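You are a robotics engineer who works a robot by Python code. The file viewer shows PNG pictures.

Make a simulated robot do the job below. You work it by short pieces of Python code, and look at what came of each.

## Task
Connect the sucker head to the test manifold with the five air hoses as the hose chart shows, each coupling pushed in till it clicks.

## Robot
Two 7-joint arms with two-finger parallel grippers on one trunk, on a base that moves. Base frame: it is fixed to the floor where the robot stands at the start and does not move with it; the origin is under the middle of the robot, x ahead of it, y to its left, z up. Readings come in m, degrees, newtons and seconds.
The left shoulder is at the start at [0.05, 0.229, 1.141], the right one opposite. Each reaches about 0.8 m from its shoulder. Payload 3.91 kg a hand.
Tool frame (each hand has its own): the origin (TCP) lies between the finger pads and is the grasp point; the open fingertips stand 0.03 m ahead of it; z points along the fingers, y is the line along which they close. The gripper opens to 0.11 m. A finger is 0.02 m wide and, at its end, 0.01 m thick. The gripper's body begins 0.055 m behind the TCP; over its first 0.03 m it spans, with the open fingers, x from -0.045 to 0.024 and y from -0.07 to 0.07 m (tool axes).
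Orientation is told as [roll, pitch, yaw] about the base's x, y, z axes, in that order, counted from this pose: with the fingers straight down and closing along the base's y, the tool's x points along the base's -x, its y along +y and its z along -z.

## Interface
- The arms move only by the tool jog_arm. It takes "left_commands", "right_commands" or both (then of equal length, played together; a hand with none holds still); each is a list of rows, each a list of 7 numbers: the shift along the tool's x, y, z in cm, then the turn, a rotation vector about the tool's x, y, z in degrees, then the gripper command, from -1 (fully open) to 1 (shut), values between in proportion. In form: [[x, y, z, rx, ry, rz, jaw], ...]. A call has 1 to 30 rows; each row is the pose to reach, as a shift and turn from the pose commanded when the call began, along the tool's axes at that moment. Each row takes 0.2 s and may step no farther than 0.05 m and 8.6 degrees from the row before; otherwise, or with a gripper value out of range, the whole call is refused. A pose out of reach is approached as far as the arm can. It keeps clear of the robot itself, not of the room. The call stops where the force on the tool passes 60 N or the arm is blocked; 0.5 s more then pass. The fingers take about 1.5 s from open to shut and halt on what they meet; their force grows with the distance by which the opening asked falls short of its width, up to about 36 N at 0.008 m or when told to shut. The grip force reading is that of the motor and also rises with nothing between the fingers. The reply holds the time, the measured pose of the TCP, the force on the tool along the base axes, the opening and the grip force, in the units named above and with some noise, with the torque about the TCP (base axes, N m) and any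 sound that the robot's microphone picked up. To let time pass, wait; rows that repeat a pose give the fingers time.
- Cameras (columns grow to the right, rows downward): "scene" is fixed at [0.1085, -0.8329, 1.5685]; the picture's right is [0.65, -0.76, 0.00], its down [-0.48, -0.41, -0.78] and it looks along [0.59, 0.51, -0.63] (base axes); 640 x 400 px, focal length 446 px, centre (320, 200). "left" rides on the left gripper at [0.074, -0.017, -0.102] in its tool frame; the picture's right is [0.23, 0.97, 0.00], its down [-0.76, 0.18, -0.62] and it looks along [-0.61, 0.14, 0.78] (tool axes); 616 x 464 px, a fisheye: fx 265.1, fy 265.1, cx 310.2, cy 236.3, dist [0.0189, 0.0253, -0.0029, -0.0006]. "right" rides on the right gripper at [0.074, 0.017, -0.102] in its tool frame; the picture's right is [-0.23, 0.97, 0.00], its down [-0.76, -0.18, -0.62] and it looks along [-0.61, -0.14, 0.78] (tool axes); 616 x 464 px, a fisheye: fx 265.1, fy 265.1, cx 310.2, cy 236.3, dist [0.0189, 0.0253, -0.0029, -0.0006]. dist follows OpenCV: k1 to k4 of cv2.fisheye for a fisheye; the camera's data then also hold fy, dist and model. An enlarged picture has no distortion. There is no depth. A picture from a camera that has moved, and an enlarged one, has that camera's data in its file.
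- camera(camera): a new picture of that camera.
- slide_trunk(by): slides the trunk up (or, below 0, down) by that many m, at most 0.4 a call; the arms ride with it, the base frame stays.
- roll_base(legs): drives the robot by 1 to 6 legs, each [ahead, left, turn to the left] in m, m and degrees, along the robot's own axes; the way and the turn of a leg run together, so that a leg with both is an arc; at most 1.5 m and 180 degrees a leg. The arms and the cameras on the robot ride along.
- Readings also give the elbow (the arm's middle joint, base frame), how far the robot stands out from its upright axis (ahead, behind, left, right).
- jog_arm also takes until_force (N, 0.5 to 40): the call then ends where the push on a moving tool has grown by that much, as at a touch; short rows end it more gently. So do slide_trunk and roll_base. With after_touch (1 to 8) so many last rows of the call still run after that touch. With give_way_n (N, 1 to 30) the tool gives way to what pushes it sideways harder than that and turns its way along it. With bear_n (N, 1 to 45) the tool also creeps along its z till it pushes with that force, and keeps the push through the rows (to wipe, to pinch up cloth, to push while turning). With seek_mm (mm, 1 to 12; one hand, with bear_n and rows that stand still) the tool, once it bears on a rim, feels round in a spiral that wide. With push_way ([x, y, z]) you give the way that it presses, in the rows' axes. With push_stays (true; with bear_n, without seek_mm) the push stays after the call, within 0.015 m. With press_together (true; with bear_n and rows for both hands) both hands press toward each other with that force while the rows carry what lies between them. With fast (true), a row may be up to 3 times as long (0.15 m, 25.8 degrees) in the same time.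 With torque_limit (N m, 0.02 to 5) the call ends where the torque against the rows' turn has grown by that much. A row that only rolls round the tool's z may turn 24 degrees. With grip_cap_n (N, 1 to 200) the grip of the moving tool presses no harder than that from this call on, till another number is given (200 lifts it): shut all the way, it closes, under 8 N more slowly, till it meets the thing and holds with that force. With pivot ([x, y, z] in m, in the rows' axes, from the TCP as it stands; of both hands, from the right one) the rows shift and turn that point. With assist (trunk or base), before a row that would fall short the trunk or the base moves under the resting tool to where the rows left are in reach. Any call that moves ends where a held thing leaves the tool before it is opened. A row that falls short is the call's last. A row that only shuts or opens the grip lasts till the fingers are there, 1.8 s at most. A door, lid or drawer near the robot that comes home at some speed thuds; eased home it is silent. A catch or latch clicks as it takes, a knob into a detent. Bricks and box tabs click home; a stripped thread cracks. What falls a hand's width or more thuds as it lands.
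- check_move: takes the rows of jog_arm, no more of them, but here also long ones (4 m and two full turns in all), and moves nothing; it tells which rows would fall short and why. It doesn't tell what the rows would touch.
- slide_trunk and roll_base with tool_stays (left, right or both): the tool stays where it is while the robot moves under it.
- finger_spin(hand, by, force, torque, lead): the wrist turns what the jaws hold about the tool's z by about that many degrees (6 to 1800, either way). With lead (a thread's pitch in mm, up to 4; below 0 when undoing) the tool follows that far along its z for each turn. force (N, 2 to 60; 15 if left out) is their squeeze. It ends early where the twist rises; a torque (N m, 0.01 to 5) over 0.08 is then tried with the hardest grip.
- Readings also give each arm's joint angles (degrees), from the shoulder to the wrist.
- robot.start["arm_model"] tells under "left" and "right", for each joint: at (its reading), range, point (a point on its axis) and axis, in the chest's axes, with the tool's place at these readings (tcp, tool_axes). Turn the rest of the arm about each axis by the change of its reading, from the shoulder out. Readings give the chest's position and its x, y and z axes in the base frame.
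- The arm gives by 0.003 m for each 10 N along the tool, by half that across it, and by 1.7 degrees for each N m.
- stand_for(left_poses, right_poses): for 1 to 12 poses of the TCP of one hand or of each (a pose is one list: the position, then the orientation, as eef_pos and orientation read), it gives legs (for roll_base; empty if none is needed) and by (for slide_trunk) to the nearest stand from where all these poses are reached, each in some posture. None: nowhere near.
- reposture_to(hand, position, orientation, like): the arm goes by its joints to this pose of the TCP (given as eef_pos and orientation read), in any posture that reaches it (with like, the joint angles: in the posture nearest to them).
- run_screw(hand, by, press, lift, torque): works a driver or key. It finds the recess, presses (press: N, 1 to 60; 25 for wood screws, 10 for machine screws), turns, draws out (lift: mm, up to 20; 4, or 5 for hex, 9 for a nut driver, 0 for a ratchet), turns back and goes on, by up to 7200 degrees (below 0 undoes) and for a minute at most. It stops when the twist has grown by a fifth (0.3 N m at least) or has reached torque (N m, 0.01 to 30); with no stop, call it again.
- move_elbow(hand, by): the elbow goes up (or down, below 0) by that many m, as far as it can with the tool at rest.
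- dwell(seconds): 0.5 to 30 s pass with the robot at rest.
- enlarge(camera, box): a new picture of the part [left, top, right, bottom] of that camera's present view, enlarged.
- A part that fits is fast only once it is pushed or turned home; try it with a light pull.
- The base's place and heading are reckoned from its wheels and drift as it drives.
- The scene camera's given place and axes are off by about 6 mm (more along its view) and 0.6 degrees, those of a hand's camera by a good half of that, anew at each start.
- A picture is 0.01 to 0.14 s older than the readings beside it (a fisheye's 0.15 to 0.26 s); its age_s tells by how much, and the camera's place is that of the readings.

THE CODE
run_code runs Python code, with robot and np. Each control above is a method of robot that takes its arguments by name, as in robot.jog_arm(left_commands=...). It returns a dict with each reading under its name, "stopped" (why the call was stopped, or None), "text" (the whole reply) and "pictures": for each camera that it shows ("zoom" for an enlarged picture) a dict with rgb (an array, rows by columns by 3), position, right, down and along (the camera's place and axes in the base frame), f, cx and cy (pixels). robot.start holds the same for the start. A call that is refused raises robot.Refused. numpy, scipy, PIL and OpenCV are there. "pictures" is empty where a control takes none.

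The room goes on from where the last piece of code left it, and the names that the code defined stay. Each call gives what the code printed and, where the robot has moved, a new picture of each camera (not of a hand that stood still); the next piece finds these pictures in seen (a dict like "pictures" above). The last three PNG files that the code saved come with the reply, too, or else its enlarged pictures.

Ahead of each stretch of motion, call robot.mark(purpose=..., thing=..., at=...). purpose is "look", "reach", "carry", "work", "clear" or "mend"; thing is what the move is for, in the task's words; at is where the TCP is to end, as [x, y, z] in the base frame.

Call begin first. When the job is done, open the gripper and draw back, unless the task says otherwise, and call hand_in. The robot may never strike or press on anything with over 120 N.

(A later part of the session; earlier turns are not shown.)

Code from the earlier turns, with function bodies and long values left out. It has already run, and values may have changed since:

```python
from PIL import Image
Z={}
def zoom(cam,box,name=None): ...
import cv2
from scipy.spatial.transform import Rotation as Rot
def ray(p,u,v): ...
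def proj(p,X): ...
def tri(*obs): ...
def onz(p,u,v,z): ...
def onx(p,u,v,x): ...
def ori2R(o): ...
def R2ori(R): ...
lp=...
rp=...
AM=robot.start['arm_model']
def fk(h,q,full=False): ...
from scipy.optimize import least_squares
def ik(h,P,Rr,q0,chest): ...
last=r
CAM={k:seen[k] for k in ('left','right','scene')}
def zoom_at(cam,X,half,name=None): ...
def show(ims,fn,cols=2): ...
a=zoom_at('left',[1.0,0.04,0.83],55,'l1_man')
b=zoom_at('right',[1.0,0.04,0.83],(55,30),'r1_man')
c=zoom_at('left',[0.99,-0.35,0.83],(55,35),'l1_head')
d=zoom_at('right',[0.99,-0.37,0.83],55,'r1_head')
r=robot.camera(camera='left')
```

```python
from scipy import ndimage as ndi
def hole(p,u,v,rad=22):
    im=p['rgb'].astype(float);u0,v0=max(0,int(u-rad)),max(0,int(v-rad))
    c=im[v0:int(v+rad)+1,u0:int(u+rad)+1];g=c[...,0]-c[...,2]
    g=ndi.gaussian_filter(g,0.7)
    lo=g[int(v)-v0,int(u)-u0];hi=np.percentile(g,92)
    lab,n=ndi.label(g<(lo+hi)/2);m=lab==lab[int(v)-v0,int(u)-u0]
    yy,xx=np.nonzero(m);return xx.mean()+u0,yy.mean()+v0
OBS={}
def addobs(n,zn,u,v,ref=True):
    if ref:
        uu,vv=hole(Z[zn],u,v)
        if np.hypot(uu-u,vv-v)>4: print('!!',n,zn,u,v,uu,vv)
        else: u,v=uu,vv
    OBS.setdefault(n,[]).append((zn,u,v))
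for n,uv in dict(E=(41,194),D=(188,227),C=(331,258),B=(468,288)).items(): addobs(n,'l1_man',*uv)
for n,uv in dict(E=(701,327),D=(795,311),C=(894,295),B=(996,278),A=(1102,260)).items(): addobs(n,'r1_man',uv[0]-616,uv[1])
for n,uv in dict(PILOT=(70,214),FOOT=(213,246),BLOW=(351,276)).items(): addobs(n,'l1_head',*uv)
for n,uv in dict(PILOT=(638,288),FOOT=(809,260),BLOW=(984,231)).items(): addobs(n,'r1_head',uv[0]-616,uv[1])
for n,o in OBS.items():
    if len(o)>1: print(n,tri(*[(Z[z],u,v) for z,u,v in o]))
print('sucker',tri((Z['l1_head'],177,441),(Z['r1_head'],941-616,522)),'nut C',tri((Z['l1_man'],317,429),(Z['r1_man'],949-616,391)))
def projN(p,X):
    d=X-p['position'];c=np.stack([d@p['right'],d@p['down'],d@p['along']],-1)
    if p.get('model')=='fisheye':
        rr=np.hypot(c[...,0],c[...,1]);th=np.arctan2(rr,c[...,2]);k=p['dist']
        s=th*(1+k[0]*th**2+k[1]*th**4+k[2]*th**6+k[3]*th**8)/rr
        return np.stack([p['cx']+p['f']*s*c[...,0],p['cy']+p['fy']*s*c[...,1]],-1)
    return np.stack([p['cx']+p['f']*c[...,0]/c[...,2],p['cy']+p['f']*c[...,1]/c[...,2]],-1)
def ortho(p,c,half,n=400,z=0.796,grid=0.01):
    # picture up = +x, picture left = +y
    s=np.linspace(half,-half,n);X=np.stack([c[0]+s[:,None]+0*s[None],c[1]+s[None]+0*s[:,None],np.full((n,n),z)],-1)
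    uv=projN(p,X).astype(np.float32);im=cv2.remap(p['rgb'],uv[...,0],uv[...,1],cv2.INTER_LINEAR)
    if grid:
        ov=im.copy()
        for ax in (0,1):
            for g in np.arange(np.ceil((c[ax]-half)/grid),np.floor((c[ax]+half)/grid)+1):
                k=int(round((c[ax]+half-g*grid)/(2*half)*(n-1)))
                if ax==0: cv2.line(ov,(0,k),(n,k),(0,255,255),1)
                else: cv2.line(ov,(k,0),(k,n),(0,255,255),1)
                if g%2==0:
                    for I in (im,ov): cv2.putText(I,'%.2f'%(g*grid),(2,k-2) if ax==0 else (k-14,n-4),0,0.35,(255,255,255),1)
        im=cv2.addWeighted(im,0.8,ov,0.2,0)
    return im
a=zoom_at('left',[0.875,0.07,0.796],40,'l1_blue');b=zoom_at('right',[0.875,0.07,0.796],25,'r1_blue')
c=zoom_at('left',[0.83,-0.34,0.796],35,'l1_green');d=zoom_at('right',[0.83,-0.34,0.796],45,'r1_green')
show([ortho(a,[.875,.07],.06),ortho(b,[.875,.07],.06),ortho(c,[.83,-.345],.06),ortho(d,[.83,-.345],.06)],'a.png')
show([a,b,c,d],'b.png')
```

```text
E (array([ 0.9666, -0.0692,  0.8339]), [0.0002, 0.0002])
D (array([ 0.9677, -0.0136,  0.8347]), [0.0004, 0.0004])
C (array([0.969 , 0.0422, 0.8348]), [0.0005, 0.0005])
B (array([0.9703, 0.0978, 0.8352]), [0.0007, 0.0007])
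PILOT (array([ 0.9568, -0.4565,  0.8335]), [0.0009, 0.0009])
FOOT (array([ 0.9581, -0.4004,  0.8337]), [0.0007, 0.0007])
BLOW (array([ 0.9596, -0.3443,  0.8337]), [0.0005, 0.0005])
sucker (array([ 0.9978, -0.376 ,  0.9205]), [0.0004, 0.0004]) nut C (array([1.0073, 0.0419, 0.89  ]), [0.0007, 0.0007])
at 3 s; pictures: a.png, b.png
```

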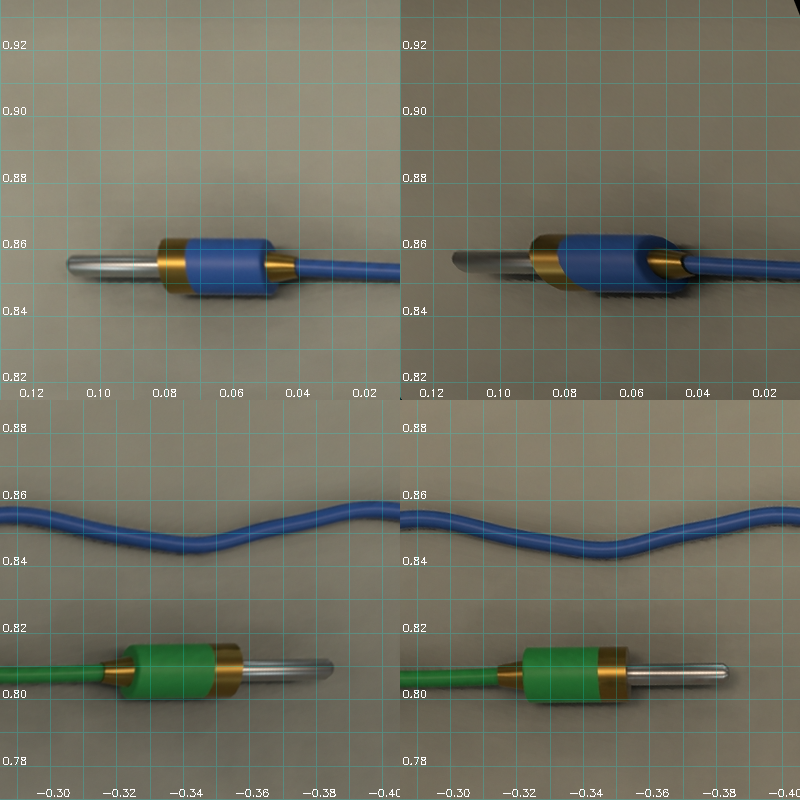

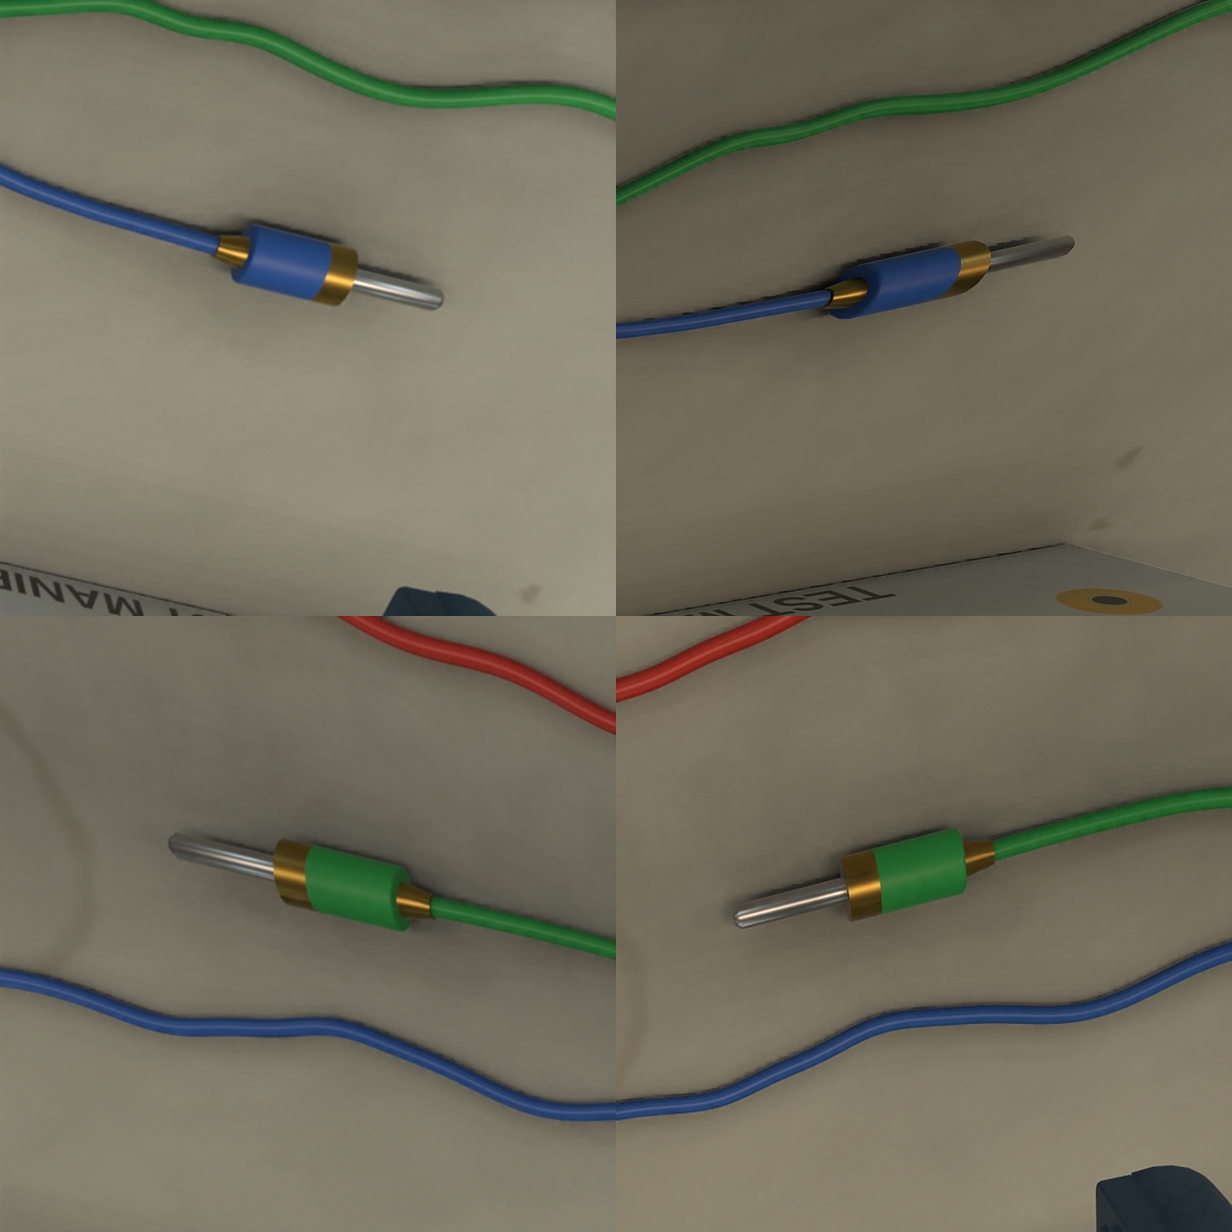

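```python
from scipy.spatial.transform import Slerp
TILT=15.;YAWP=-1.4
def jaw(w): return float(np.clip(1-w/0.055,-1,1))
JAW={'left':-1.,'right':-1.}
def pose(h,r=None):
    r=r or last
    return np.array(r[h+'_eef_pos']),ori2R(r[h+'_orientation'])
def row(P0,Rr0,P,Rr,j):
    return [*map(float,Rr0.T@(np.array(P)-P0)*100),*map(float,Rot.from_matrix(Rr0.T@Rr).as_rotvec(degrees=True)),float(j)]
def bez(pts,s):
    pts=[np.array(p,float) for p in pts]
    while len(pts)>1: pts=[a*(1-s)+b*s for a,b in zip(pts[:-1],pts[1:])]
    return pts[0]
def plan(h,n,P,ori,j=None,via=(),rs=(0,1),js=(0,0.8)):
    P0,Rr0=pose(h);R1=ori2R(ori) if np.ndim(ori)==1 else ori
    o0=R2ori(Rr0);o1=R2ori(R1);j=JAW[h] if j is None else j
    ss=np.linspace(0,1,200);C=np.array([bez([P0,*via,P],s) for s in ss]);Ls=np.r_[0,np.cumsum(np.linalg.norm(np.diff(C,axis=0),axis=1))]+ss*1e-9
    rows=[]
    for k in range(1,n+1):
        u=k/n;u=0.5*u+0.5*(3*u*u-2*u**3)
        s=np.interp(u*Ls[-1],Ls,ss);a=np.clip((u-rs[0])/(rs[1]-rs[0]),0,1);b=np.clip((k/n-js[0])/(js[1]-js[0]),0,1)
        rows.append(row(P0,Rr0,bez([P0,*via,P],s),ori2R(o0+(o1-o0)*a),JAW[h]+(j-JAW[h])*b))
    return rows
def okrows(rows,dmax,amax):
    A=np.array([[0]*7]+rows);Rr=Rot.from_rotvec(A[:,3:6],degrees=True)
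    return np.linalg.norm(np.diff(A[:,:3],axis=0),axis=1).max()<=dmax and np.degrees((Rr[:-1].inv()*Rr[1:]).magnitude()).max()<=amax
def mk(dmax=4.0,amax=8.2,nmin=1,**hands):
    for n in range(nmin,31):
        c={h+'_commands':plan(h,n,**k) for h,k in hands.items()}
        if all(okrows(v,dmax,amax) for v in c.values()): return c
    raise Exception('too long')
LOG=[]
def brief(r,hs=('left','right')):
    for h in hs: print(h,r[h+'_eef_pos'],r[h+'_orientation'],'F',r[h+'_ft_force'],'M',r[h+'_moment'],'open',r[h+'_opening'],r[h+'_gripper_force'],'q',r[h+'_joint angles'])
    print('t',r['time_s'],'stopped',r['stopped'],'chest',r['chest position'],{k:v for k,v in r.items() if k not in robot.start})
def jog(c,**kw):
    global last
    r=robot.jog_arm(**c,**kw);last=r;LOG.append(r)
    for k,v in c.items(): JAW[k.split('_')[0]]=v[-1][6]
    brief(r,[k.split('_')[0] for k in c]);return r
c=mk(left=dict(P=[0.855,0.057,0.89],ori=[0,-TILT,88.6],j=jaw(.036)),right=dict(P=[0.808,-0.329,0.89],ori=[0,-TILT,-90],j=jaw(.036)))
print(len(c['left_commands']));print(robot.check_move(**c)['text'])
P0,Rr0=pose('right')
rows=[row(P0,Rr0,p[:3],ori2R(p[3:]),0) for p in [[0.808,-0.329,0.82,0,-15,-90],[0.94,-0.344,0.86,0,-15,0],[0.85,-0.62,0.82,0,-15,-90],[0.94,-0.23,0.86,0,-15,0]]]
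print(robot.check_move(right_commands=rows)['text'])
chest=np.array(last['chest position'])
qn=np.array([80,30,-110,100,-100,85,0.])
print(AM['right']['range'])
for s3 in (1,-1):
  for s5 in (1,-1):
    q,e=ik('right',[0.808,-0.329,0.90],ori2R([0,-15,-90]),qn*[1,1,s3,1,s5,1,1],chest);print(q.round(),round(e,2),fk('right',q,True)[2][3]+chest)
```

```text
14
right hand would fall short: row 13, 14 (row 13: joint 1, 2 at its end (1 is at the shoulder); short by 0.014 m and 5.0 degrees; another posture of the arm reaches the last pose; with assist the robot looks for a place from which the rows are in reach)
right hand would fall short: row 1, 2, 3, 4 (row 1: joint 1, 2 at its end (1 is at the shoulder); short by 0.069 m and 21.0 degrees; another posture of the arm reaches the last pose; with assist the robot looks for a place from which the rows are in reach)
[[-66.0, 170.0], [-23.0, 147.0], [-147.0, 147.0], [2.0, 144.0], [-164.0, 164.0], [-115.0, 115.0], [-172.0, 172.0]]
[  98.   36. -110.  104.  -94.   87.  -22.] 0.0 [ 0.6778 -0.5373  1.1684]
[  24.  -23.    3.  104.  135.  115. -110.] 5.22 [ 0.553  -0.2506  0.8882]
[ 117.  -23.  147.   86. -136.  -55.   60.] 11.67 [ 0.6826 -0.2596  1.2574]
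[123. -23. 147. 120.  97.  38. 172.] 16.33 [ 0.6701 -0.2596  1.2823]
at 3 s; pictures: scene
```

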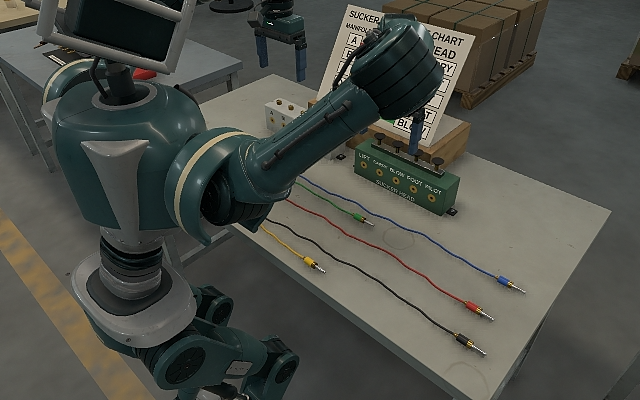

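```python
q0=np.array(last['right_joint angles'])
def simj(P,ori,qg):
    q1,e=ik('right',P,ori2R(ori),np.array(qg,float),chest);print(q1.round(),round(e,2))
    P0=fk('right',q0)[0]+chest
    for s in np.linspace(0,1,9):
        p,Rr,pts,_=fk('right',q0+(q1-q0)*s,True);p=p+chest
        d=np.array(P)-P0;t=np.clip((p-P0)@d/(d@d),0,1)
        print('  ',p.round(3),R2ori(Rr).round(),'elbow',(pts[3]+chest).round(2),'dev',np.linalg.norm(p-P0-t*d).round(3))
simj([0.808,-0.32,0.93],[0,-15,-90],qn)
simj([0.845,-0.70,0.93],[0,-15,-90],[60,80,-90,70,-110,80,-70])
simj([0.66,-0.70,0.93],[0,-15,-90],[40,100,-70,100,-110,80,-70])
```

```text
[ 103.   34. -111.  105.  -89.   88.  -22.] 0.0
   [ 0.774 -0.413  1.107] [-0. -0.  0.] elbow [ 0.52 -0.57  1.35] dev 0.0
   [ 0.757 -0.514  1.107] [  5.  -2. -29.] elbow [ 0.46 -0.62  1.32] dev 0.103
   [ 0.734 -0.569  1.067] [ 11.   5. -53.] elbow [ 0.42 -0.66  1.26] dev 0.166
   [ 0.728 -0.567  1.008] [ 11.  16. -68.] elbow [ 0.42 -0.68  1.19] dev 0.189
   [ 0.742 -0.52   0.956] [  5.  25. -78.] elbow [ 0.45 -0.68  1.12] dev 0.172
   [ 0.761 -0.447  0.925] [ -3.  27. -84.] elbow [ 0.51 -0.66  1.09] dev 0.121
   [ 0.776 -0.376  0.914] [ -9.  19. -86.] elbow [ 0.58 -0.63  1.09] dev 0.064
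   [ 0.788 -0.33   0.915] [ -9.   5. -86.] elbow [ 0.64 -0.59  1.13] dev 0.027
   [ 0.808 -0.32   0.93 ] [  0. -15. -90.] elbow [ 0.68 -0.53  1.19] dev 0.0
[  90.   69.  -95.   74. -104.   86.  -85.] 0.0
   [ 0.774 -0.413  1.107] [-0. -0.  0.] elbow [ 0.52 -0.57  1.35] dev 0.0
   [ 0.778 -0.525  1.131] [  1.  -7. -22.] elbow [ 0.47 -0.61  1.34] dev 0.08
   [ 0.758 -0.621  1.124] [  6.  -9. -43.] elbow [ 0.42 -0.64  1.3 ] dev 0.133
   [ 0.736 -0.689  1.086] [ 10.  -7. -60.] elbow [ 0.4  -0.66  1.25] dev 0.154
   [ 0.727 -0.723  1.029] [ 10.  -2. -72.] elbow [ 0.4  -0.67  1.2 ] dev 0.146
   [ 0.737 -0.729  0.972] [  8.   1. -80.] elbow [ 0.42 -0.68  1.16] dev 0.118
   [ 0.765 -0.719  0.93 ] [  4.   1. -85.] elbow [ 0.45 -0.68  1.13] dev 0.082
   [ 0.803 -0.705  0.914] [  1.  -5. -88.] elbow [ 0.5  -0.67  1.12] dev 0.045
   [ 0.845 -0.7    0.93 ] [  0. -15. -90.] elbow [ 0.55 -0.65  1.14] dev 0.0
[ 28. 111. -49. 113. -95.  69. -77.] 0.0
   [ 0.774 -0.413  1.107] [-0. -0.  0.] elbow [ 0.52 -0.57  1.35] dev 0.0
   [ 0.774 -0.474  1.102] [ -3.  -4. -14.] elbow [ 0.5  -0.59  1.35] dev 0.032
   [ 0.765 -0.531  1.092] [ -4.  -7. -28.] elbow [ 0.47 -0.6   1.34] dev 0.056
   [ 0.75  -0.581  1.077] [ -4. -10. -41.] elbow [ 0.45 -0.62  1.33] dev 0.069
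   [ 0.732 -0.623  1.056] [ -4. -12. -53.] elbow [ 0.43 -0.63  1.31] dev 0.072
   [ 0.711 -0.656  1.03 ] [ -3. -14. -64.] elbow [ 0.41 -0.64  1.3 ] dev 0.065
   [ 0.692 -0.68   0.999] [ -2. -14. -74.] elbow [ 0.4  -0.65  1.27] dev 0.05
   [ 0.674 -0.694  0.965] [ -1. -15. -83.] elbow [ 0.39 -0.66  1.25] dev 0.028
   [ 0.66 -0.7   0.93] [  0. -15. -90.] elbow [ 0.38 -0.67  1.23] dev 0.0
at 3 s; pictures: none, as the robot has not moved
```

```python
POSE1={h:pose(h) for h in ('left','right')}
for n,X in dict(redL=[.76,.095],blkL=[.67,.07],grL=[.80,.44],yL=[.63,.43]).items(): zoom_at('left',[*X,.797],30,'l1_'+n)
for n,X in dict(redR=[.75,-.70],blkR=[.66,-.72],blueR=[.85,-.72],redL=[.76,.095]).items(): zoom_at('right',[*X,.797],30,'r1_'+n)
CAM1=dict(CAM)
robot.mark(purpose='reach',thing='green hose coupling',at=[0.808,-0.329,0.822])
q1,e=ik('right',[0.808,-0.325,0.905],ori2R([0,-15,-90]),qn,chest);print(q1)
last=robot.reposture_to(hand='right',position=[0.808,-0.325,0.905],orientation=[0,-15,-90],like=[float(x) for x in q1]);brief(last)
robot.mark(purpose='reach',thing='blue hose coupling',at=[0.855,0.058,0.822])
c=mk(left=dict(P=[0.855,0.055,0.885],ori=[0,-TILT,89],j=jaw(.045),via=[[0.85,0.04,1.05]]))
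jog(c)
```

```text
[  98.5299   35.262  -110.245   104.4372  -92.5884   87.4309  -21.5518]
left [0.7846, -0.1074, 1.1681] [0.0, 0.0, 0.0] F [0.0, 0.0, 0.0] M [-0.01, -0.02, -0.04] open 0.1097 0.2 q [115.5, 18.0, -82.9, 87.6, -65.6, 105.1, -105.5]
right [0.8089, -0.3251, 0.9059] [-0.1, -15.0, -89.8] F [-0.5, -0.3, 0.0] M [0.01, -0.01, 0.01] open 0.1099 0.1 q [97.7, 35.4, -109.0, 104.5, -93.1, 88.5, -21.7]
t 7.8 stopped None chest [0.3687, -0.1425, 1.1385] {}
left [0.8553, 0.0517, 0.8843] [0.1, -15.3, 89.0] F [0.6, -0.3, 0.0] M [0.02, 0.04, 0.01] open 0.0463 0.0 q [97.3, 32.0, -113.4, 93.2, -92.6, 83.3, -30.2]
t 11.1 stopped None chest [0.3694, -0.1413, 1.1404] {"left joints allow a turn about the tool's z of": [140.0, -200.0]}
at 11 s; pictures: scene, right, left, 054_zoom.png, 056_zoom.png, 058_zoom.png
```

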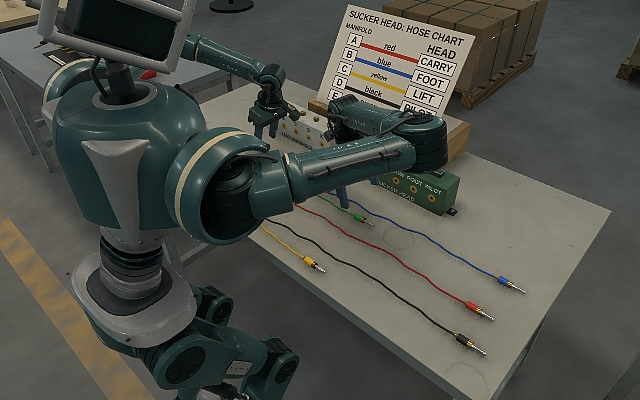

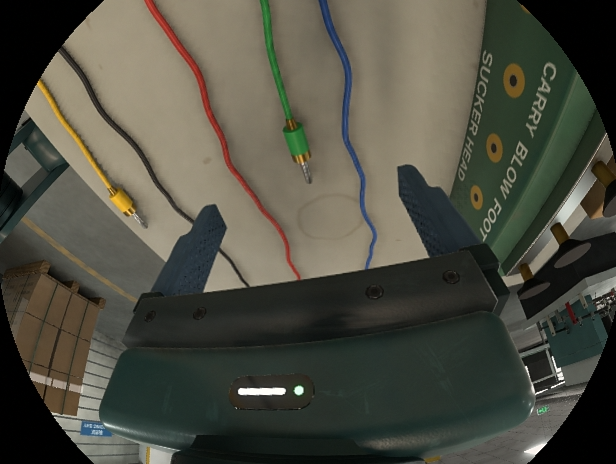

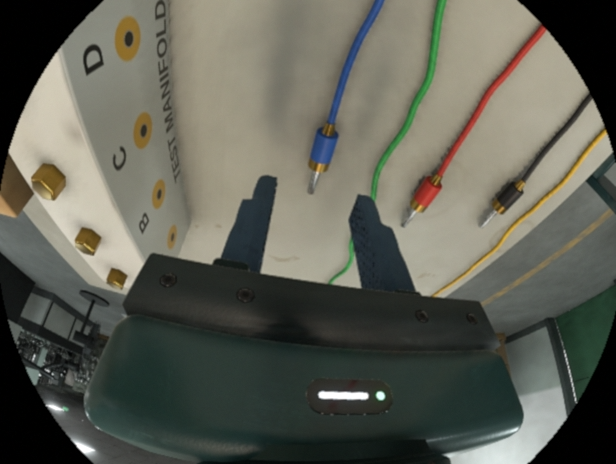

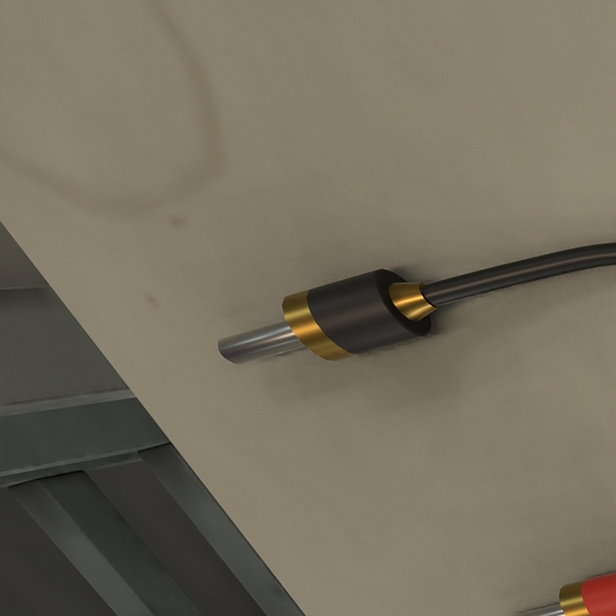

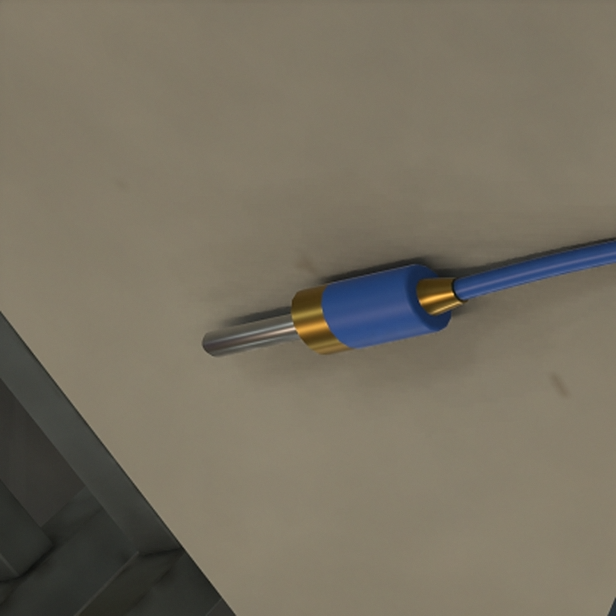

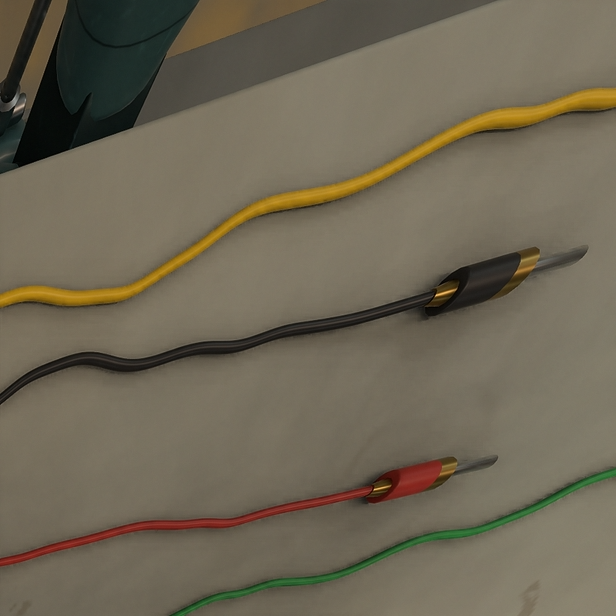

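```python
PORT={n:np.array([0.9666+0.0244*0.0557*k,-0.0692+0.0557*k,0.834]) for k,n in enumerate('EDCBA')}
PORT.update({n:np.array([0.9568+0.0244*0.056*k,-0.4565+0.056*k,0.834]) for k,n in enumerate(['PILOT','FOOT','BLOW','CARRY','LIFT'])})
def findport(p,X,maxd=None):
    im=ndi.gaussian_filter(p['rgb'].astype(float),(1,1,0));R_,G_,B_=im[...,0],im[...,1],im[...,2]
    g=R_-B_
    ring=(g>0.42*R_)&(R_>1.12*G_)&(G_>0.5*R_)&(R_>50)
    holes=ndi.binary_fill_holes(ring)&~ring;lab,n=ndi.label(holes);e=proj(p,X);best=None
    rp=p['f']*0.003/((X-p['position'])@p['along'])
    for k in range(1,n+1):
        yy,xx=np.nonzero(lab==k)
        if len(xx)<0.4*rp*rp: continue
        d=np.hypot(xx.mean()-e[0],yy.mean()-e[1])
        if best is None or d<best[0]: best=(d,xx.mean(),yy.mean(),len(xx))
    if best is None or best[0]>4*rp: return None
    return hole(p,best[1],best[2],rad=max(12,int(1.6*np.sqrt(best[3]))))
def seeport(h,n,tag,half=28):
    zn=f'{h[0]}{tag}_{n}';p=zoom_at(h,PORT[n],half,zn);uv=findport(p,PORT[n]);im=p['rgb'].copy()
    if uv is not None:
        OBS.setdefault(n,[]).append((zn,*uv));cv2.drawMarker(im,(int(round(uv[0])),int(round(uv[1]))),(255,0,255),0,12,1)
    else: print('no port',n)
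    return im
ims=[seeport('left',n,2) for n in 'ABCD']+[seeport('right',n,2) for n in ('CARRY','BLOW','FOOT')]
show([cv2.resize(i,(308,308)) for i in ims],'a.png',4)
a=zoom_at('left',[0.855,0.07,0.797],50,'l2_blue');b=zoom_at('right',[0.808,-0.345,0.797],50,'r2_green')
show([a,b],'b.png')
show([ortho(a,[.855,.07],.05,500,.797),ortho(b,[.808,-.345],.05,500,.797)],'c.png')
```

```text
no port CARRY
no port BLOW
no port FOOT
at 11 s; pictures: a.png, b.png, c.png
```

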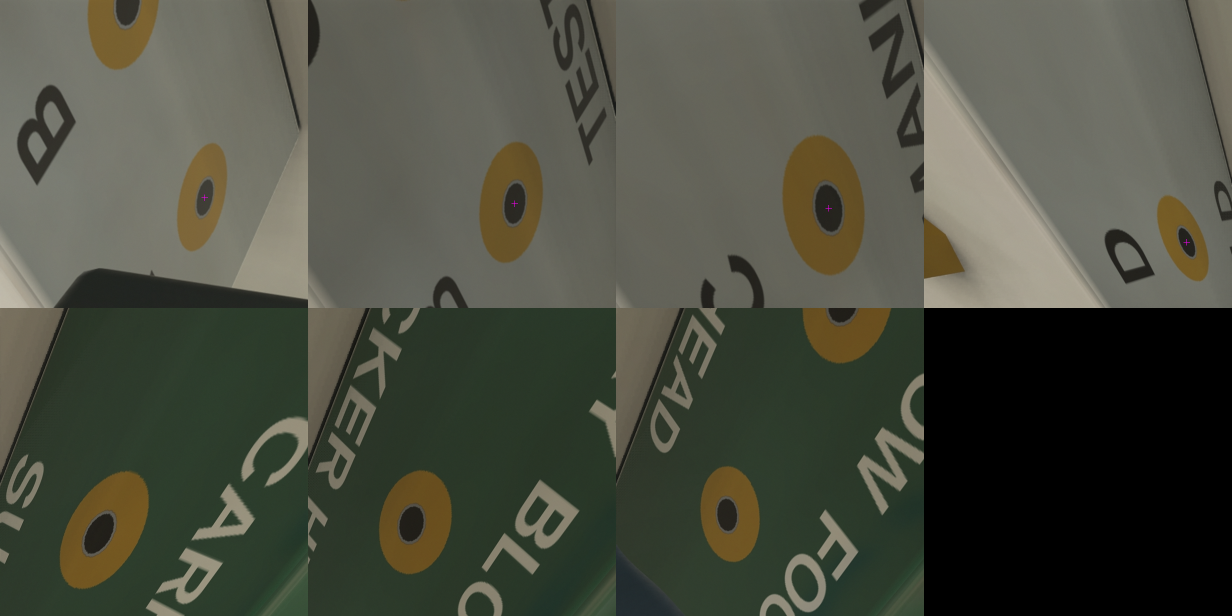

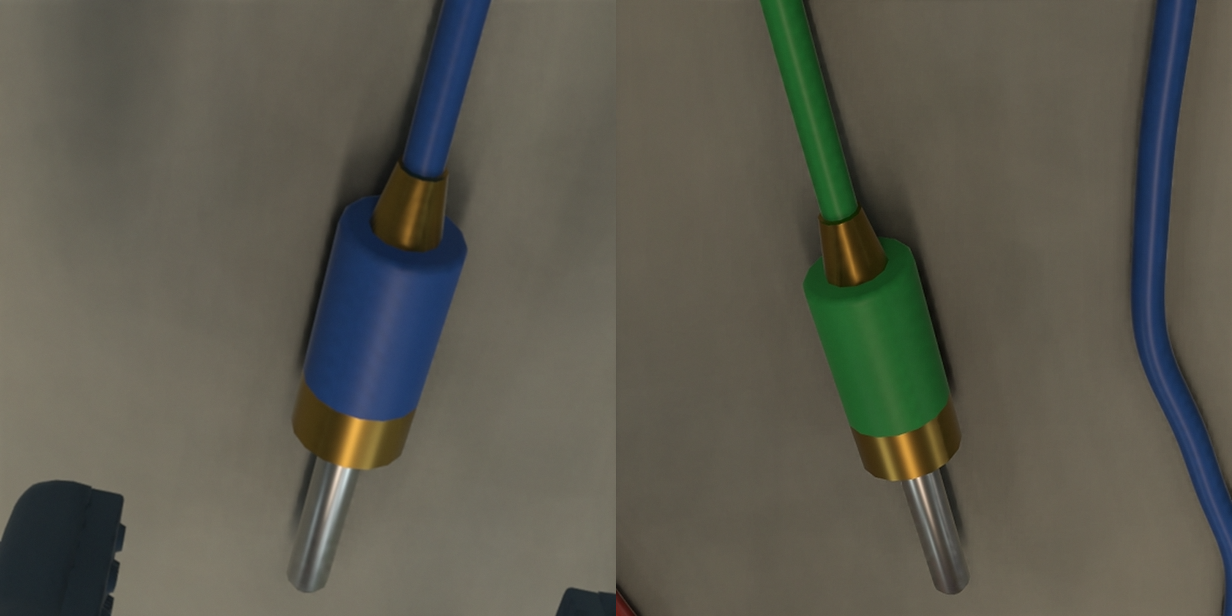

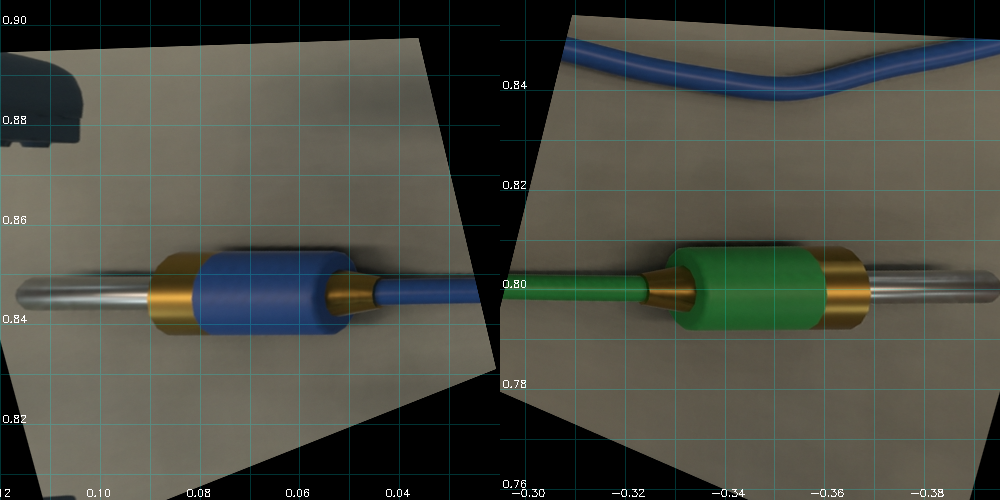

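```python
for n,uv in dict(CARRY=(99,533),BLOW=(411-308,523),FOOT=(727-616,514)).items():
    u,v=hole(Z['r2_'+n],uv[0]*2,(uv[1]-308)*2,rad=80);print(n,u,v);OBS.setdefault(n,[]).append(('r2_'+n,u,v))
def camR(p): return np.array([p['right'],p['down'],p['along']]).T
MOUNT={}
for h in ('left','right'):
    ms=[]
    for (P,Rr),p in (((np.array(robot.start[h+'_eef_pos']),ori2R(robot.start[h+'_orientation'])),robot.start['pictures'][h]),(POSE1[h],CAM1[h]),(pose(h),CAM[h])):
        ms.append((Rr.T@(p['position']-P),Rr.T@camR(p)));print(h,ms[-1][0],Rot.from_matrix(ms[-1][1]).as_rotvec(degrees=True))
    MOUNT[h]=(np.mean([m[0] for m in ms],0),Rot.from_matrix([m[1] for m in ms]).mean().as_matrix())
for k in range(3): p=robot.camera(camera='left')['pictures']['left'];print(p['position'],p['along'])
ims=[]
for h in ('left','right'):
    P,Rr=pose(h)
    for s in (-1,1):
        X=P+Rr@[0,s*last[h+'_opening']/2,0.025];p=zoom_at(h,X,30,f'{h[0]}2_f{s}');im=p['rgb'].copy()
        for x in (-.01,0,.01):
            for z in (0.03,0.02):
                u,v=proj(p,P+Rr@[x,s*last[h+'_opening']/2,z]);cv2.drawMarker(im,(int(u),int(v)),(255,0,255),0,8,1)
        ims.append(im)
show(ims,'a.png')
```

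```text
CARRY 198.00022476961115 450.6866711620589
BLOW 206.723713033954 431.2998357064622
FOOT 221.98783977110156 413.21924177396284
left [ 0.0736 -0.0163 -0.1022] [-32.4484 -25.8875  73.6951]
left [ 0.0741 -0.0169 -0.1001] [-32.5621 -25.8486  73.7699]
left [ 0.0719 -0.0159 -0.1018] [-32.4328 -25.708   73.7408]
right [ 0.0722  0.0181 -0.1011] [-27.4748 -34.5571  98.8345]
right [ 0.0727  0.0174 -0.1016] [-27.4177 -34.4758  98.6302]
right [ 0.0731  0.0177 -0.102 ] [-27.5701 -34.4413  98.9144]
[ 0.8697 -0.0448  0.9635] [-0.1294  0.7929 -0.5954]
[ 0.8697 -0.0448  0.9635] [-0.1294  0.7929 -0.5954]
[ 0.8697 -0.0448  0.9635] [-0.1294  0.7929 -0.5954]
at 11 s; pictures: a.png
```

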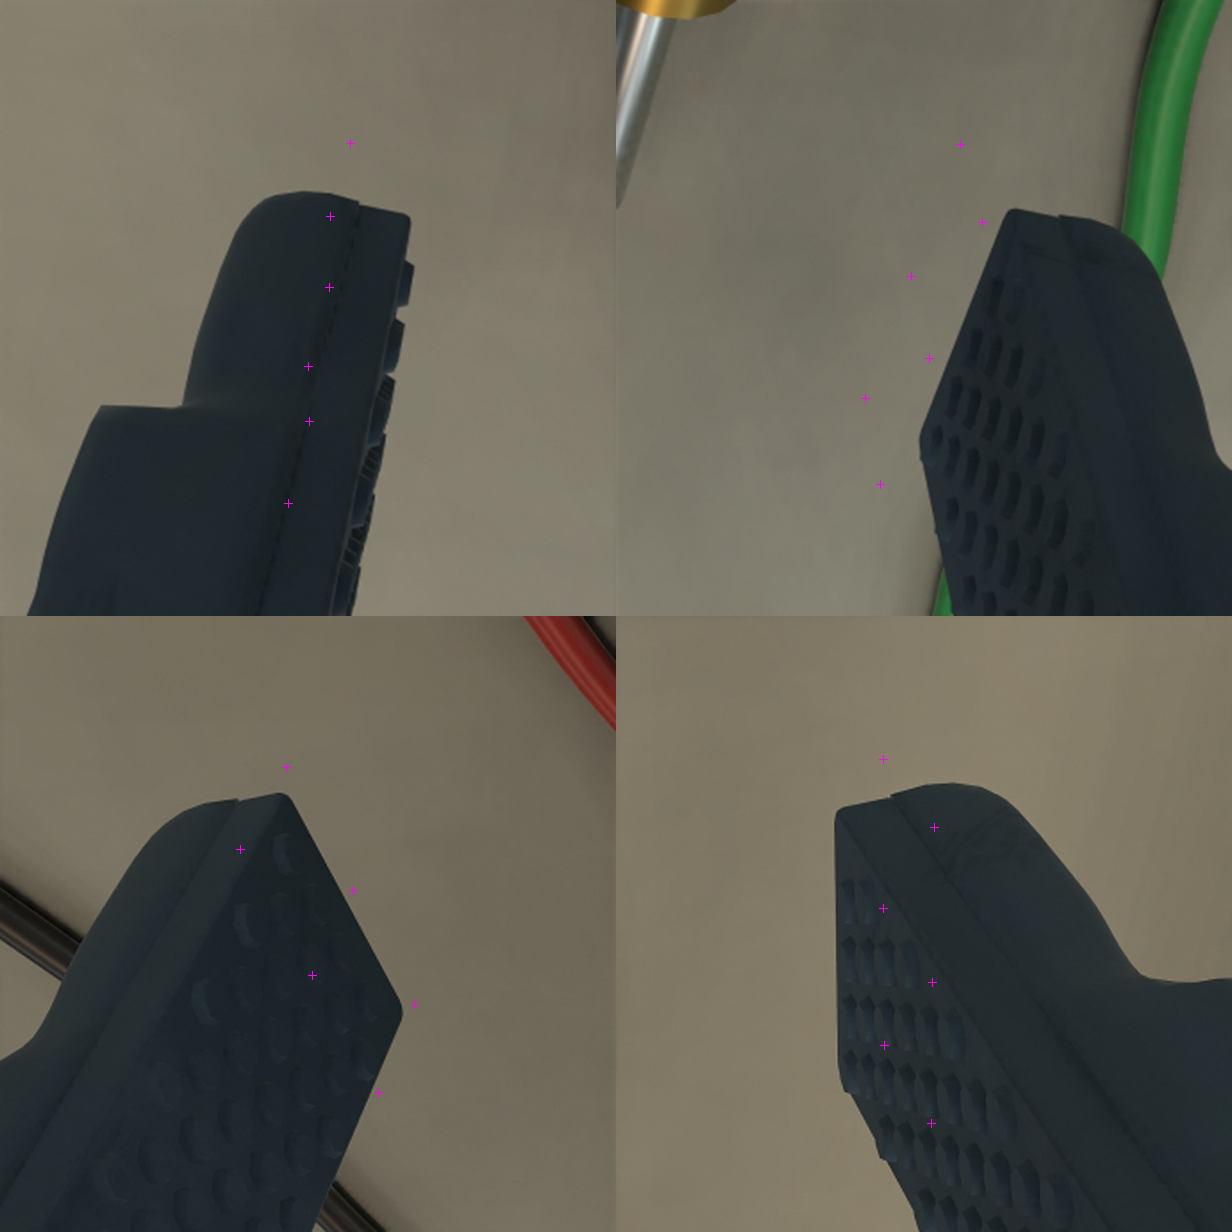

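```python
MOUNT['left']=(np.array([0.0735,-0.017,-0.1016]),MOUNT['left'][1]);MOUNT['right']=(np.array([0.0735,0.017,-0.1016]),MOUNT['right'][1])
def add(n,*o): OBS.setdefault(n,[]).extend(o)
add('blueL_j',('l2_blue',424.5,166.5),('l1_blue',219,245),('r1_blue',215,298.5))
add('greenR_j',('r2_green',224.5,210.5),('l1_green',433,293),('r1_green',379,234))
for n,uv in dict(A=(166,165),B=(221,192),C=(278,220),D=(337,249),E=(399,280)).items(): addobs(n,'s_man',*uv)
for n,uv in dict(LIFT=(145,159),CARRY=(208,190),BLOW=(274,222),FOOT=(343,256),PILOT=(416,292)).items(): addobs(n,'s_head',*uv)
add('blueL_j',('s_left',470,156));add('greenR_j',('s_mid',375,85))
FING=[('l2_f-1',412,215,1,-1,.0455),('l2_f1',396,207,1,1,.0455),('l2_f1',302,440,-1,1,.0455),('l1_man',576,202,1,1,.11),('l1_man',501,332,-1,1,.11),('l1_head',599,259,1,-1,.11),
('r2_f-1',287,175,1,-1,.11),('r2_f-1',404,396,-1,-1,.11),('r2_f1',219,193,1,1,.11),('r2_f1',223,459,-1,1,.11)]
CN={'l':'left','r':'right','s':'scene'}
CAL={k:np.zeros(6) for k in CN.values()}
def corr(p,cam=None,cal=None,extra=None):
    cam=cam or p['cam'];d=(cal or CAL)[cam];Rc=camR(p)
    if extra is not None: d=d+extra
    q=dict(p);q['position']=p['position']+Rc@d[:3];Rn=Rc@Rot.from_rotvec(d[3:]).as_matrix()
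    q['right'],q['down'],q['along']=Rn.T;return q
def intool(p,cam=None,cal=None):
    cam=cam or p['cam'];q=dict(p);q['position']=MOUNT[cam][0];q['right'],q['down'],q['along']=MOUNT[cam][1].T
    return corr(q,cam,cal)
def toolpose(p,cam=None):
    cam=cam or p['cam'];Rr=camR(p)@MOUNT[cam][1].T;return p['position']-Rr@MOUNT[cam][0],Rr
MN='EDCBA';HN=['PILOT','FOOT','BLOW','CARRY','LIFT']
PTS={'blueL_j':np.array([.85,.04,.797]),'greenR_j':np.array([.805,-.318,.797])}
def ba(verbose=True):
    global CAL,PORT,YAWP
    pn=[n for n in OBS if n not in PORT];vs=sorted({o[0].split('_')[0] for n in OBS for o in OBS[n]}-{'s'})
    x0=np.r_[np.zeros(18),0.969,0.042,0.96,-0.344,0.834,0.056,0.056,-0.024,0.009,0,0.03,0,np.concatenate([PTS[n] for n in pn]),np.zeros(6*len(vs))]
    def unpack(x):
        cal=dict(left=x[0:6],right=x[6:12],scene=x[12:18]);t=np.array([-np.sin(x[25]),np.cos(x[25]),0])
        P={n:np.array([x[18],x[19],x[22]])+t*x[23]*(k-2) for k,n in enumerate(MN)}
        P.update({n:np.array([x[20],x[21],x[22]])+t*x[24]*(k-2) for k,n in enumerate(HN)})
        P.update({n:x[30+3*k:33+3*k] for k,n in enumerate(pn)});b=30+3*len(pn)
        return cal,P,{v:x[b+6*k:b+6*k+6] for k,v in enumerate(vs)}
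    def f(x,pr=False):
        cal,P,ex=unpack(x);res=[]
        for n in OBS:
            for zn,u,v in OBS[n]:
                p=corr(Z[zn],CN[zn[0]],cal,ex.get(zn.split('_')[0]));o,d=ray(p,u,v);e=P[n]-o
                e=np.cross(d,e)/0.0003;res.append(e)
                if pr and np.linalg.norm(e)>2: print('  res',n,zn,(np.linalg.norm(e)*0.3).round(2))
        for zn,u,v,sx,sy,w in FING:
            o,d=ray(intool(Z[zn],CN[zn[0]],cal),u,v);e=np.cross(d,np.array([x[29]+sx*x[26],sy*(w/2+x[27]),x[28]])-o)/0.0003;res.append(e)
            if pr and np.linalg.norm(e)>1.5: print('  fing',zn,(np.linalg.norm(e)*0.3).round(2))
        s=np.r_[[.003]*3,[.006]*3];res+=[cal['left']/s,cal['right']/s,cal['scene']/s/2.5]
        res+=[e/np.r_[[.0007]*3,[.0015]*3] for e in ex.values()]
        res.append((x[26:30]-[.009,0,.03,0])/[.001,.001,.0007,.0003])
        zs=np.array([P[n][2] for n in pn if n.endswith('_j')]);res.append((zs-zs.mean())/.0003)
        return np.concatenate(res)
    s=least_squares(f,x0,x_scale=0.001);f(s.x,verbose);CAL,P,ex=unpack(s.x)
    sd=np.sqrt(np.diag(np.linalg.inv(s.jac.T@s.jac)))
    for n in P: (PORT if n in PORT else PTS)[n]=P[n]
    YAWP=np.degrees(s.x[25])
    if verbose:
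        for k in CAL: print(k,CAL[k][:3]*1000,np.degrees(CAL[k][3:]))
        print('ports',s.x[18:26],'sd',sd[18:26],'yaw',YAWP);print('finger',s.x[26:30]);print({n:P[n] for n in pn},sd[30:33]);print({v:(e[:3]*1000).round(1) for v,e in ex.items()},'cost',s.cost)
ba()
```

```text
res blueL_j l2_blue 0.65
  res blueL_j r1_blue 0.71
left [-2.7981 -1.9098 -5.2999] [-0.1888 -0.0796  0.2111]
right [ 2.4972 -1.9329 -6.2062] [-0.4977  0.0506 -0.1939]
scene [-1.7573 -3.074   0.2495] [-0.5312 -0.963   0.27  ]
ports [ 0.9627  0.0368  0.953  -0.3434  0.8453  0.055   0.0551 -0.0255] sd [0.0007 0.0007 0.0007 0.0006 0.0011 0.0002 0.0001 0.0019] yaw -1.4594606854949197
finger [ 0.0097  0.0008  0.0303 -0.0001]
{'blueL_j': array([0.8504, 0.0357, 0.8081]), 'greenR_j': array([ 0.8042, -0.3142,  0.8084])} [0.0006 0.0007 0.0011]
{'l1': array([0.5, 0.3, 0.3]), 'l2': array([ 0.1,  0.6, -0.5]), 'r1': array([-0.9, -0.1,  0.6]), 'r2': array([-0.4, -0.4, -0.3])} cost 29.39850026291454
at 11 s; pictures: none, as the robot has not moved
```

```python
ZP=0.808
PROF=[(-.008,.003),(0,.0045),(0.001,.008),(.022,.008),(.030,.008),(.059,.003),(.060,.002)]
def dirv(yaw,pitch=0): 
    a,b=np.radians([yaw,pitch]);return np.array([np.cos(a)*np.cos(b),np.sin(a)*np.cos(b),np.sin(b)])
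def drawplug(p,O,d,im=None,col=(255,0,255)):
    im=p['rgb'].copy() if im is None else im
    e1=np.cross(d,O-p['position']);e1/=np.linalg.norm(e1);e2=np.cross(d,e1);t=np.linspace(0,2*np.pi,41)[:,None]
    for s,r_ in PROF:
        for u,v in projN(p,O+s*d+r_*(np.cos(t)*e1+np.sin(t)*e2))[::1 if r_>.005 else 2]: cv2.circle(im,(int(round(u)),int(round(v))),1,col,-1)
    return im
def plugpts(p,O,d):
    v=p['position']-O;v=v-(v@d)*d;D=np.linalg.norm(v);e2=v/D;e1=np.cross(d,e2);X=[];T=[];G=[]
    for g,(ss,r_) in enumerate(((np.linspace(.003,.028,12),.008),(np.linspace(.042,.057,8),.003))):
        for s in ss:
            for sg in (-1,1):
                c=r_/D;X.append(O+s*d+r_*(c*e2+sg*np.sqrt(1-c*c)*e1));T.append(d);G.append(g)
    for g,(s,r_,aa) in enumerate(((.022,.008,np.linspace(-65,65,14)),(.030,.008,[-70,-60,-50,-40,-30,30,40,50,60,70]),(.0595,.0026,np.linspace(-45,45,5)))):
        for a in np.radians(aa): X.append(O+s*d+r_*(np.cos(a)*e2+np.sin(a)*e1));T.append(-np.sin(a)*e2+np.cos(a)*e1);G.append(g+2)
    return np.array(X),np.array(T),np.array(G)
def edgefit(p,par,x0,scale,wins=(1.5,1,.6,.4),groups=(0,1,2,3,4),prior=None):
    im=ndi.gaussian_filter(p['rgb'].astype(float),(1.2,1.2,0));im=np.log(im+15)
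    F=np.stack([im.mean(-1),1.5*(im[...,0]-im[...,1]),1.5*(im[...,1]-im[...,2])],-1)
    x=np.array(x0,float)
    for w in wins:
        X,T,G=plugpts(p,*par(x));m=np.isin(G,groups);uv=projN(p,X);t=projN(p,X+1e-4*T)-uv;t/=np.linalg.norm(t,axis=1)[:,None];nn=t[:,::-1]*[1,-1]
        ppm=p['f']/((X[0]-p['position'])@p['along'])/1000;ks=np.arange(-w*ppm-1,w*ppm+1.01,.5)
        Q=uv[:,None]+ks[None,:,None]*nn[:,None]
        V=np.stack([ndi.map_coordinates(F[...,c],[Q[...,1],Q[...,0]],order=1,mode='nearest') for c in range(3)],-1)
        g=np.linalg.norm(np.gradient(V,axis=1),axis=-1)*np.exp(-.3*(ks/ks.max())**2);tg=uv+ks[g.argmax(1)][:,None]*nn
        def f(x):
            r_=((projN(p,plugpts(p,*par(x))[0])-tg)*nn).sum(1)[m]/ppm
            return r_ if prior is None else np.r_[r_,prior(x)]
        s=least_squares(f,x,x_scale=scale,loss='soft_l1',f_scale=.1);x=s.x
    r_=s.fun[:m.sum()]
    return x,{int(k):round(float(np.median(np.abs(r_[G[m]==k]))),2) for k in groups}
def fittable(zn,j_uv,t_uv,z=ZP,freez=False):
    p=corr(Z[zn]);J=onz(p,*j_uv,z);Tp=onz(p,*t_uv,z);yaw=np.degrees(np.arctan2(*(Tp-J)[1::-1]));O=J+.008*dirv(yaw)
    if freez: x,res=edgefit(p,lambda x:(np.array([x[0],x[1],x[3]]),dirv(x[2])),[O[0],O[1],yaw,z],[.001,.001,1,.001]);z=x[3]
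    else: x,res=edgefit(p,lambda x:(np.array([x[0],x[1],z]),dirv(x[2])),[O[0],O[1],yaw],[.001,.001,1])
    O2=np.array([x[0],x[1],z]);print(zn,'len',np.linalg.norm(Tp-J).round(4),'init',O,round(yaw,1),'fit',O2,round(x[2],1),res)
    return O2,x[2],drawplug(p,O2,dirv(x[2]))
fittable('l2_blue',(424.5,166.5),(306,579),freez=True);fittable('r2_green',(224.5,210.5),(336,581),freez=True)
Ob,yb,i1=fittable('l2_blue',(424.5,166.5),(306,579));Og,yg,i2=fittable('r2_green',(224.5,210.5),(336,581))
show([i1,i2],'a.png')
```

```text
l2_blue len 0.0667 init [0.8511 0.0429 0.808 ] 89.9 fit [0.851  0.0446 0.8055] 90.3 {0: 0.04, 1: 0.09, 2: 0.03, 3: 0.05, 4: 0.03}
r2_green len 0.0669 init [ 0.8046 -0.3232  0.808 ] -89.7 fit [ 0.8044 -0.3243  0.8068] -89.7 {0: 0.03, 1: 0.08, 2: 0.05, 3: 0.06, 4: 0.02}
l2_blue len 0.0667 init [0.8511 0.0429 0.808 ] 89.9 fit [0.8514 0.0426 0.808 ] 90.2 {0: 0.14, 1: 0.04, 2: 0.06, 3: 0.07, 4: 0.19}
r2_green len 0.0669 init [ 0.8046 -0.3232  0.808 ] -89.7 fit [ 0.8045 -0.3233  0.808 ] -89.6 {0: 0.09, 1: 0.08, 2: 0.04, 3: 0.03, 4: 0.12}
at 11 s; pictures: a.png
```

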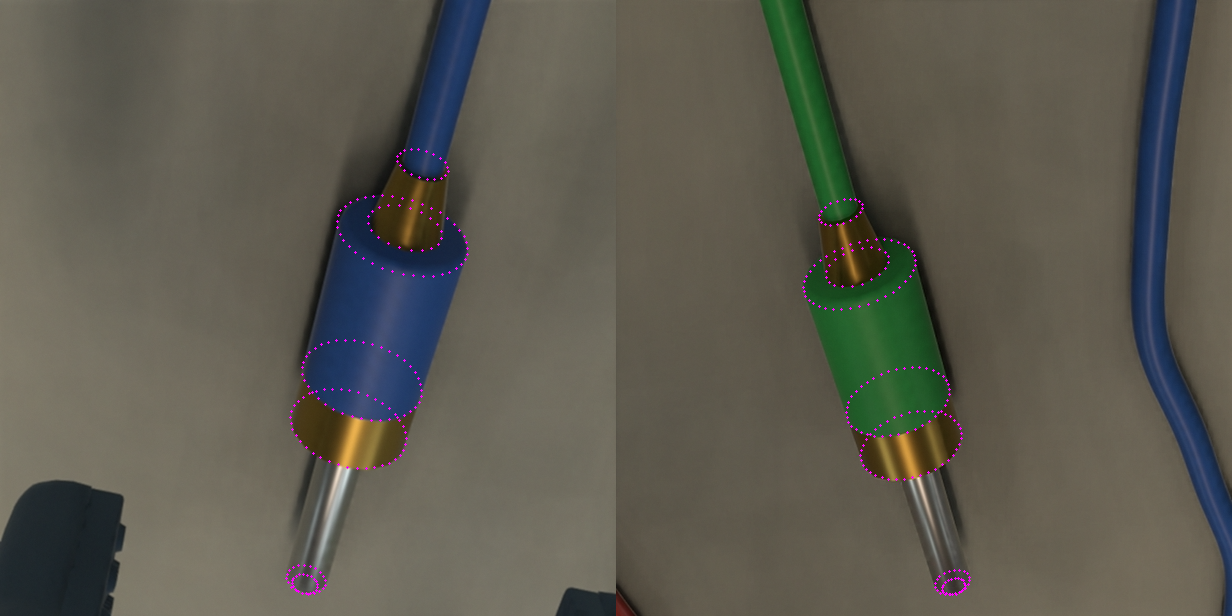

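```python
NOW={}
def refresh(hs=('left','right')):
    for h in hs:
        p=robot.camera(camera=h)['pictures'][h];p['cam']=h;CAM[h]=p;NOW[h]=toolpose(p)
def pose(h,r=None):
    return NOW[h] if r is None else (np.array(r[h+'_eef_pos']),ori2R(r[h+'_orientation']))
refresh();CMD=dict(NOW)
def jog(c,**kw):
    global last
    before=dict(NOW);r=robot.jog_arm(**c,**kw);last=r;LOG.append({k:v for k,v in r.items() if k!='pictures'});refresh()
    brief(r,[k.split('_')[0] for k in c])
    for k,v in c.items():
        h=k.split('_')[0];JAW[h]=v[-1][6];d=np.array(v[-1][:3])/100;dr=Rot.from_rotvec(v[-1][3:6],degrees=True).as_matrix()
        CMD[h]=(CMD[h][0]+CMD[h][1]@d,CMD[h][1]@dr)
        print('  ',h,'now',NOW[h][0],R2ori(NOW[h][1]).round(2),'err',((NOW[h][0]-before[h][0]-before[h][1]@d)*1000).round(1),'vs cmd',((NOW[h][0]-CMD[h][0])*1000).round(1))
    return r
ZG=0.0262;SG=0.013
def grasp_pose(O,yaw):
    Rr=ori2R([0,-TILT,yaw]);G=O+SG*dirv(yaw);return G-ZG*Rr[:,2],[0,-TILT,yaw]
Pl,ol=grasp_pose(Ob,yb);Pr,orr=grasp_pose(Og,yg);print(Pl,Pr,NOW['left'][0],NOW['right'][0])
robot.mark(purpose='reach',thing='couplings of the blue and green hoses',at=Pl.tolist())
c=mk(nmin=8,left=dict(P=Pl,ori=ol,j=jaw(.034),via=[Pl+[0,0,.03]],js=(0,.5)),right=dict(P=Pr,ori=orr,j=jaw(.034),via=[Pr+[0,0,.04]],js=(0,.2)))
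jog(c)
a=zoom_at('left',Ob+.025*dirv(yb),75,'l3_blue');b=zoom_at('right',Og+.025*dirv(yg),75,'r3_green')
show([drawplug(corr(a),Ob,dirv(yb)),drawplug(corr(b),Og,dirv(yg))],'a.png')
```

```text
[0.8513 0.0488 0.8333] [ 0.8046 -0.3295  0.8333] [0.8542 0.053  0.8848] [ 0.8094 -0.3253  0.9061]
left [0.8515, 0.0492, 0.8338] [-0.3, -14.9, 90.1] F [0.4, -0.6, -1.0] M [0.02, 0.0, -0.01] open 0.034 0.0 q [91.5, 30.2, -115.1, 90.6, -96.6, 78.6, -27.6]
right [0.8022, -0.3294, 0.8313] [-0.1, -15.1, -90.0] F [-0.6, -0.3, 0.6] M [0.03, 0.0, -0.03] open 0.0338 0.1 q [89.7, 34.4, -112.8, 102.1, -100.7, 81.9, -19.8]
t 13.2 stopped None chest [0.3693, -0.1412, 1.1404] {"left joints allow a turn about the tool's z of": [140.0, -200.0], "right joints allow a turn about the tool's z of": [190.0, -150.0]}
   left now [0.8522 0.0502 0.8315] [ -0.22 -14.9   90.05] err [ 0.9  1.3 -1.9] vs cmd [ 0.9  1.3 -1.9]
   right now [ 0.8035 -0.3289  0.8331] [ -0.26 -15.09 -89.86] err [-1.1  0.6 -0.2] vs cmd [-1.1  0.6 -0.2]
at 13 s; pictures: scene, right, left, a.png
```

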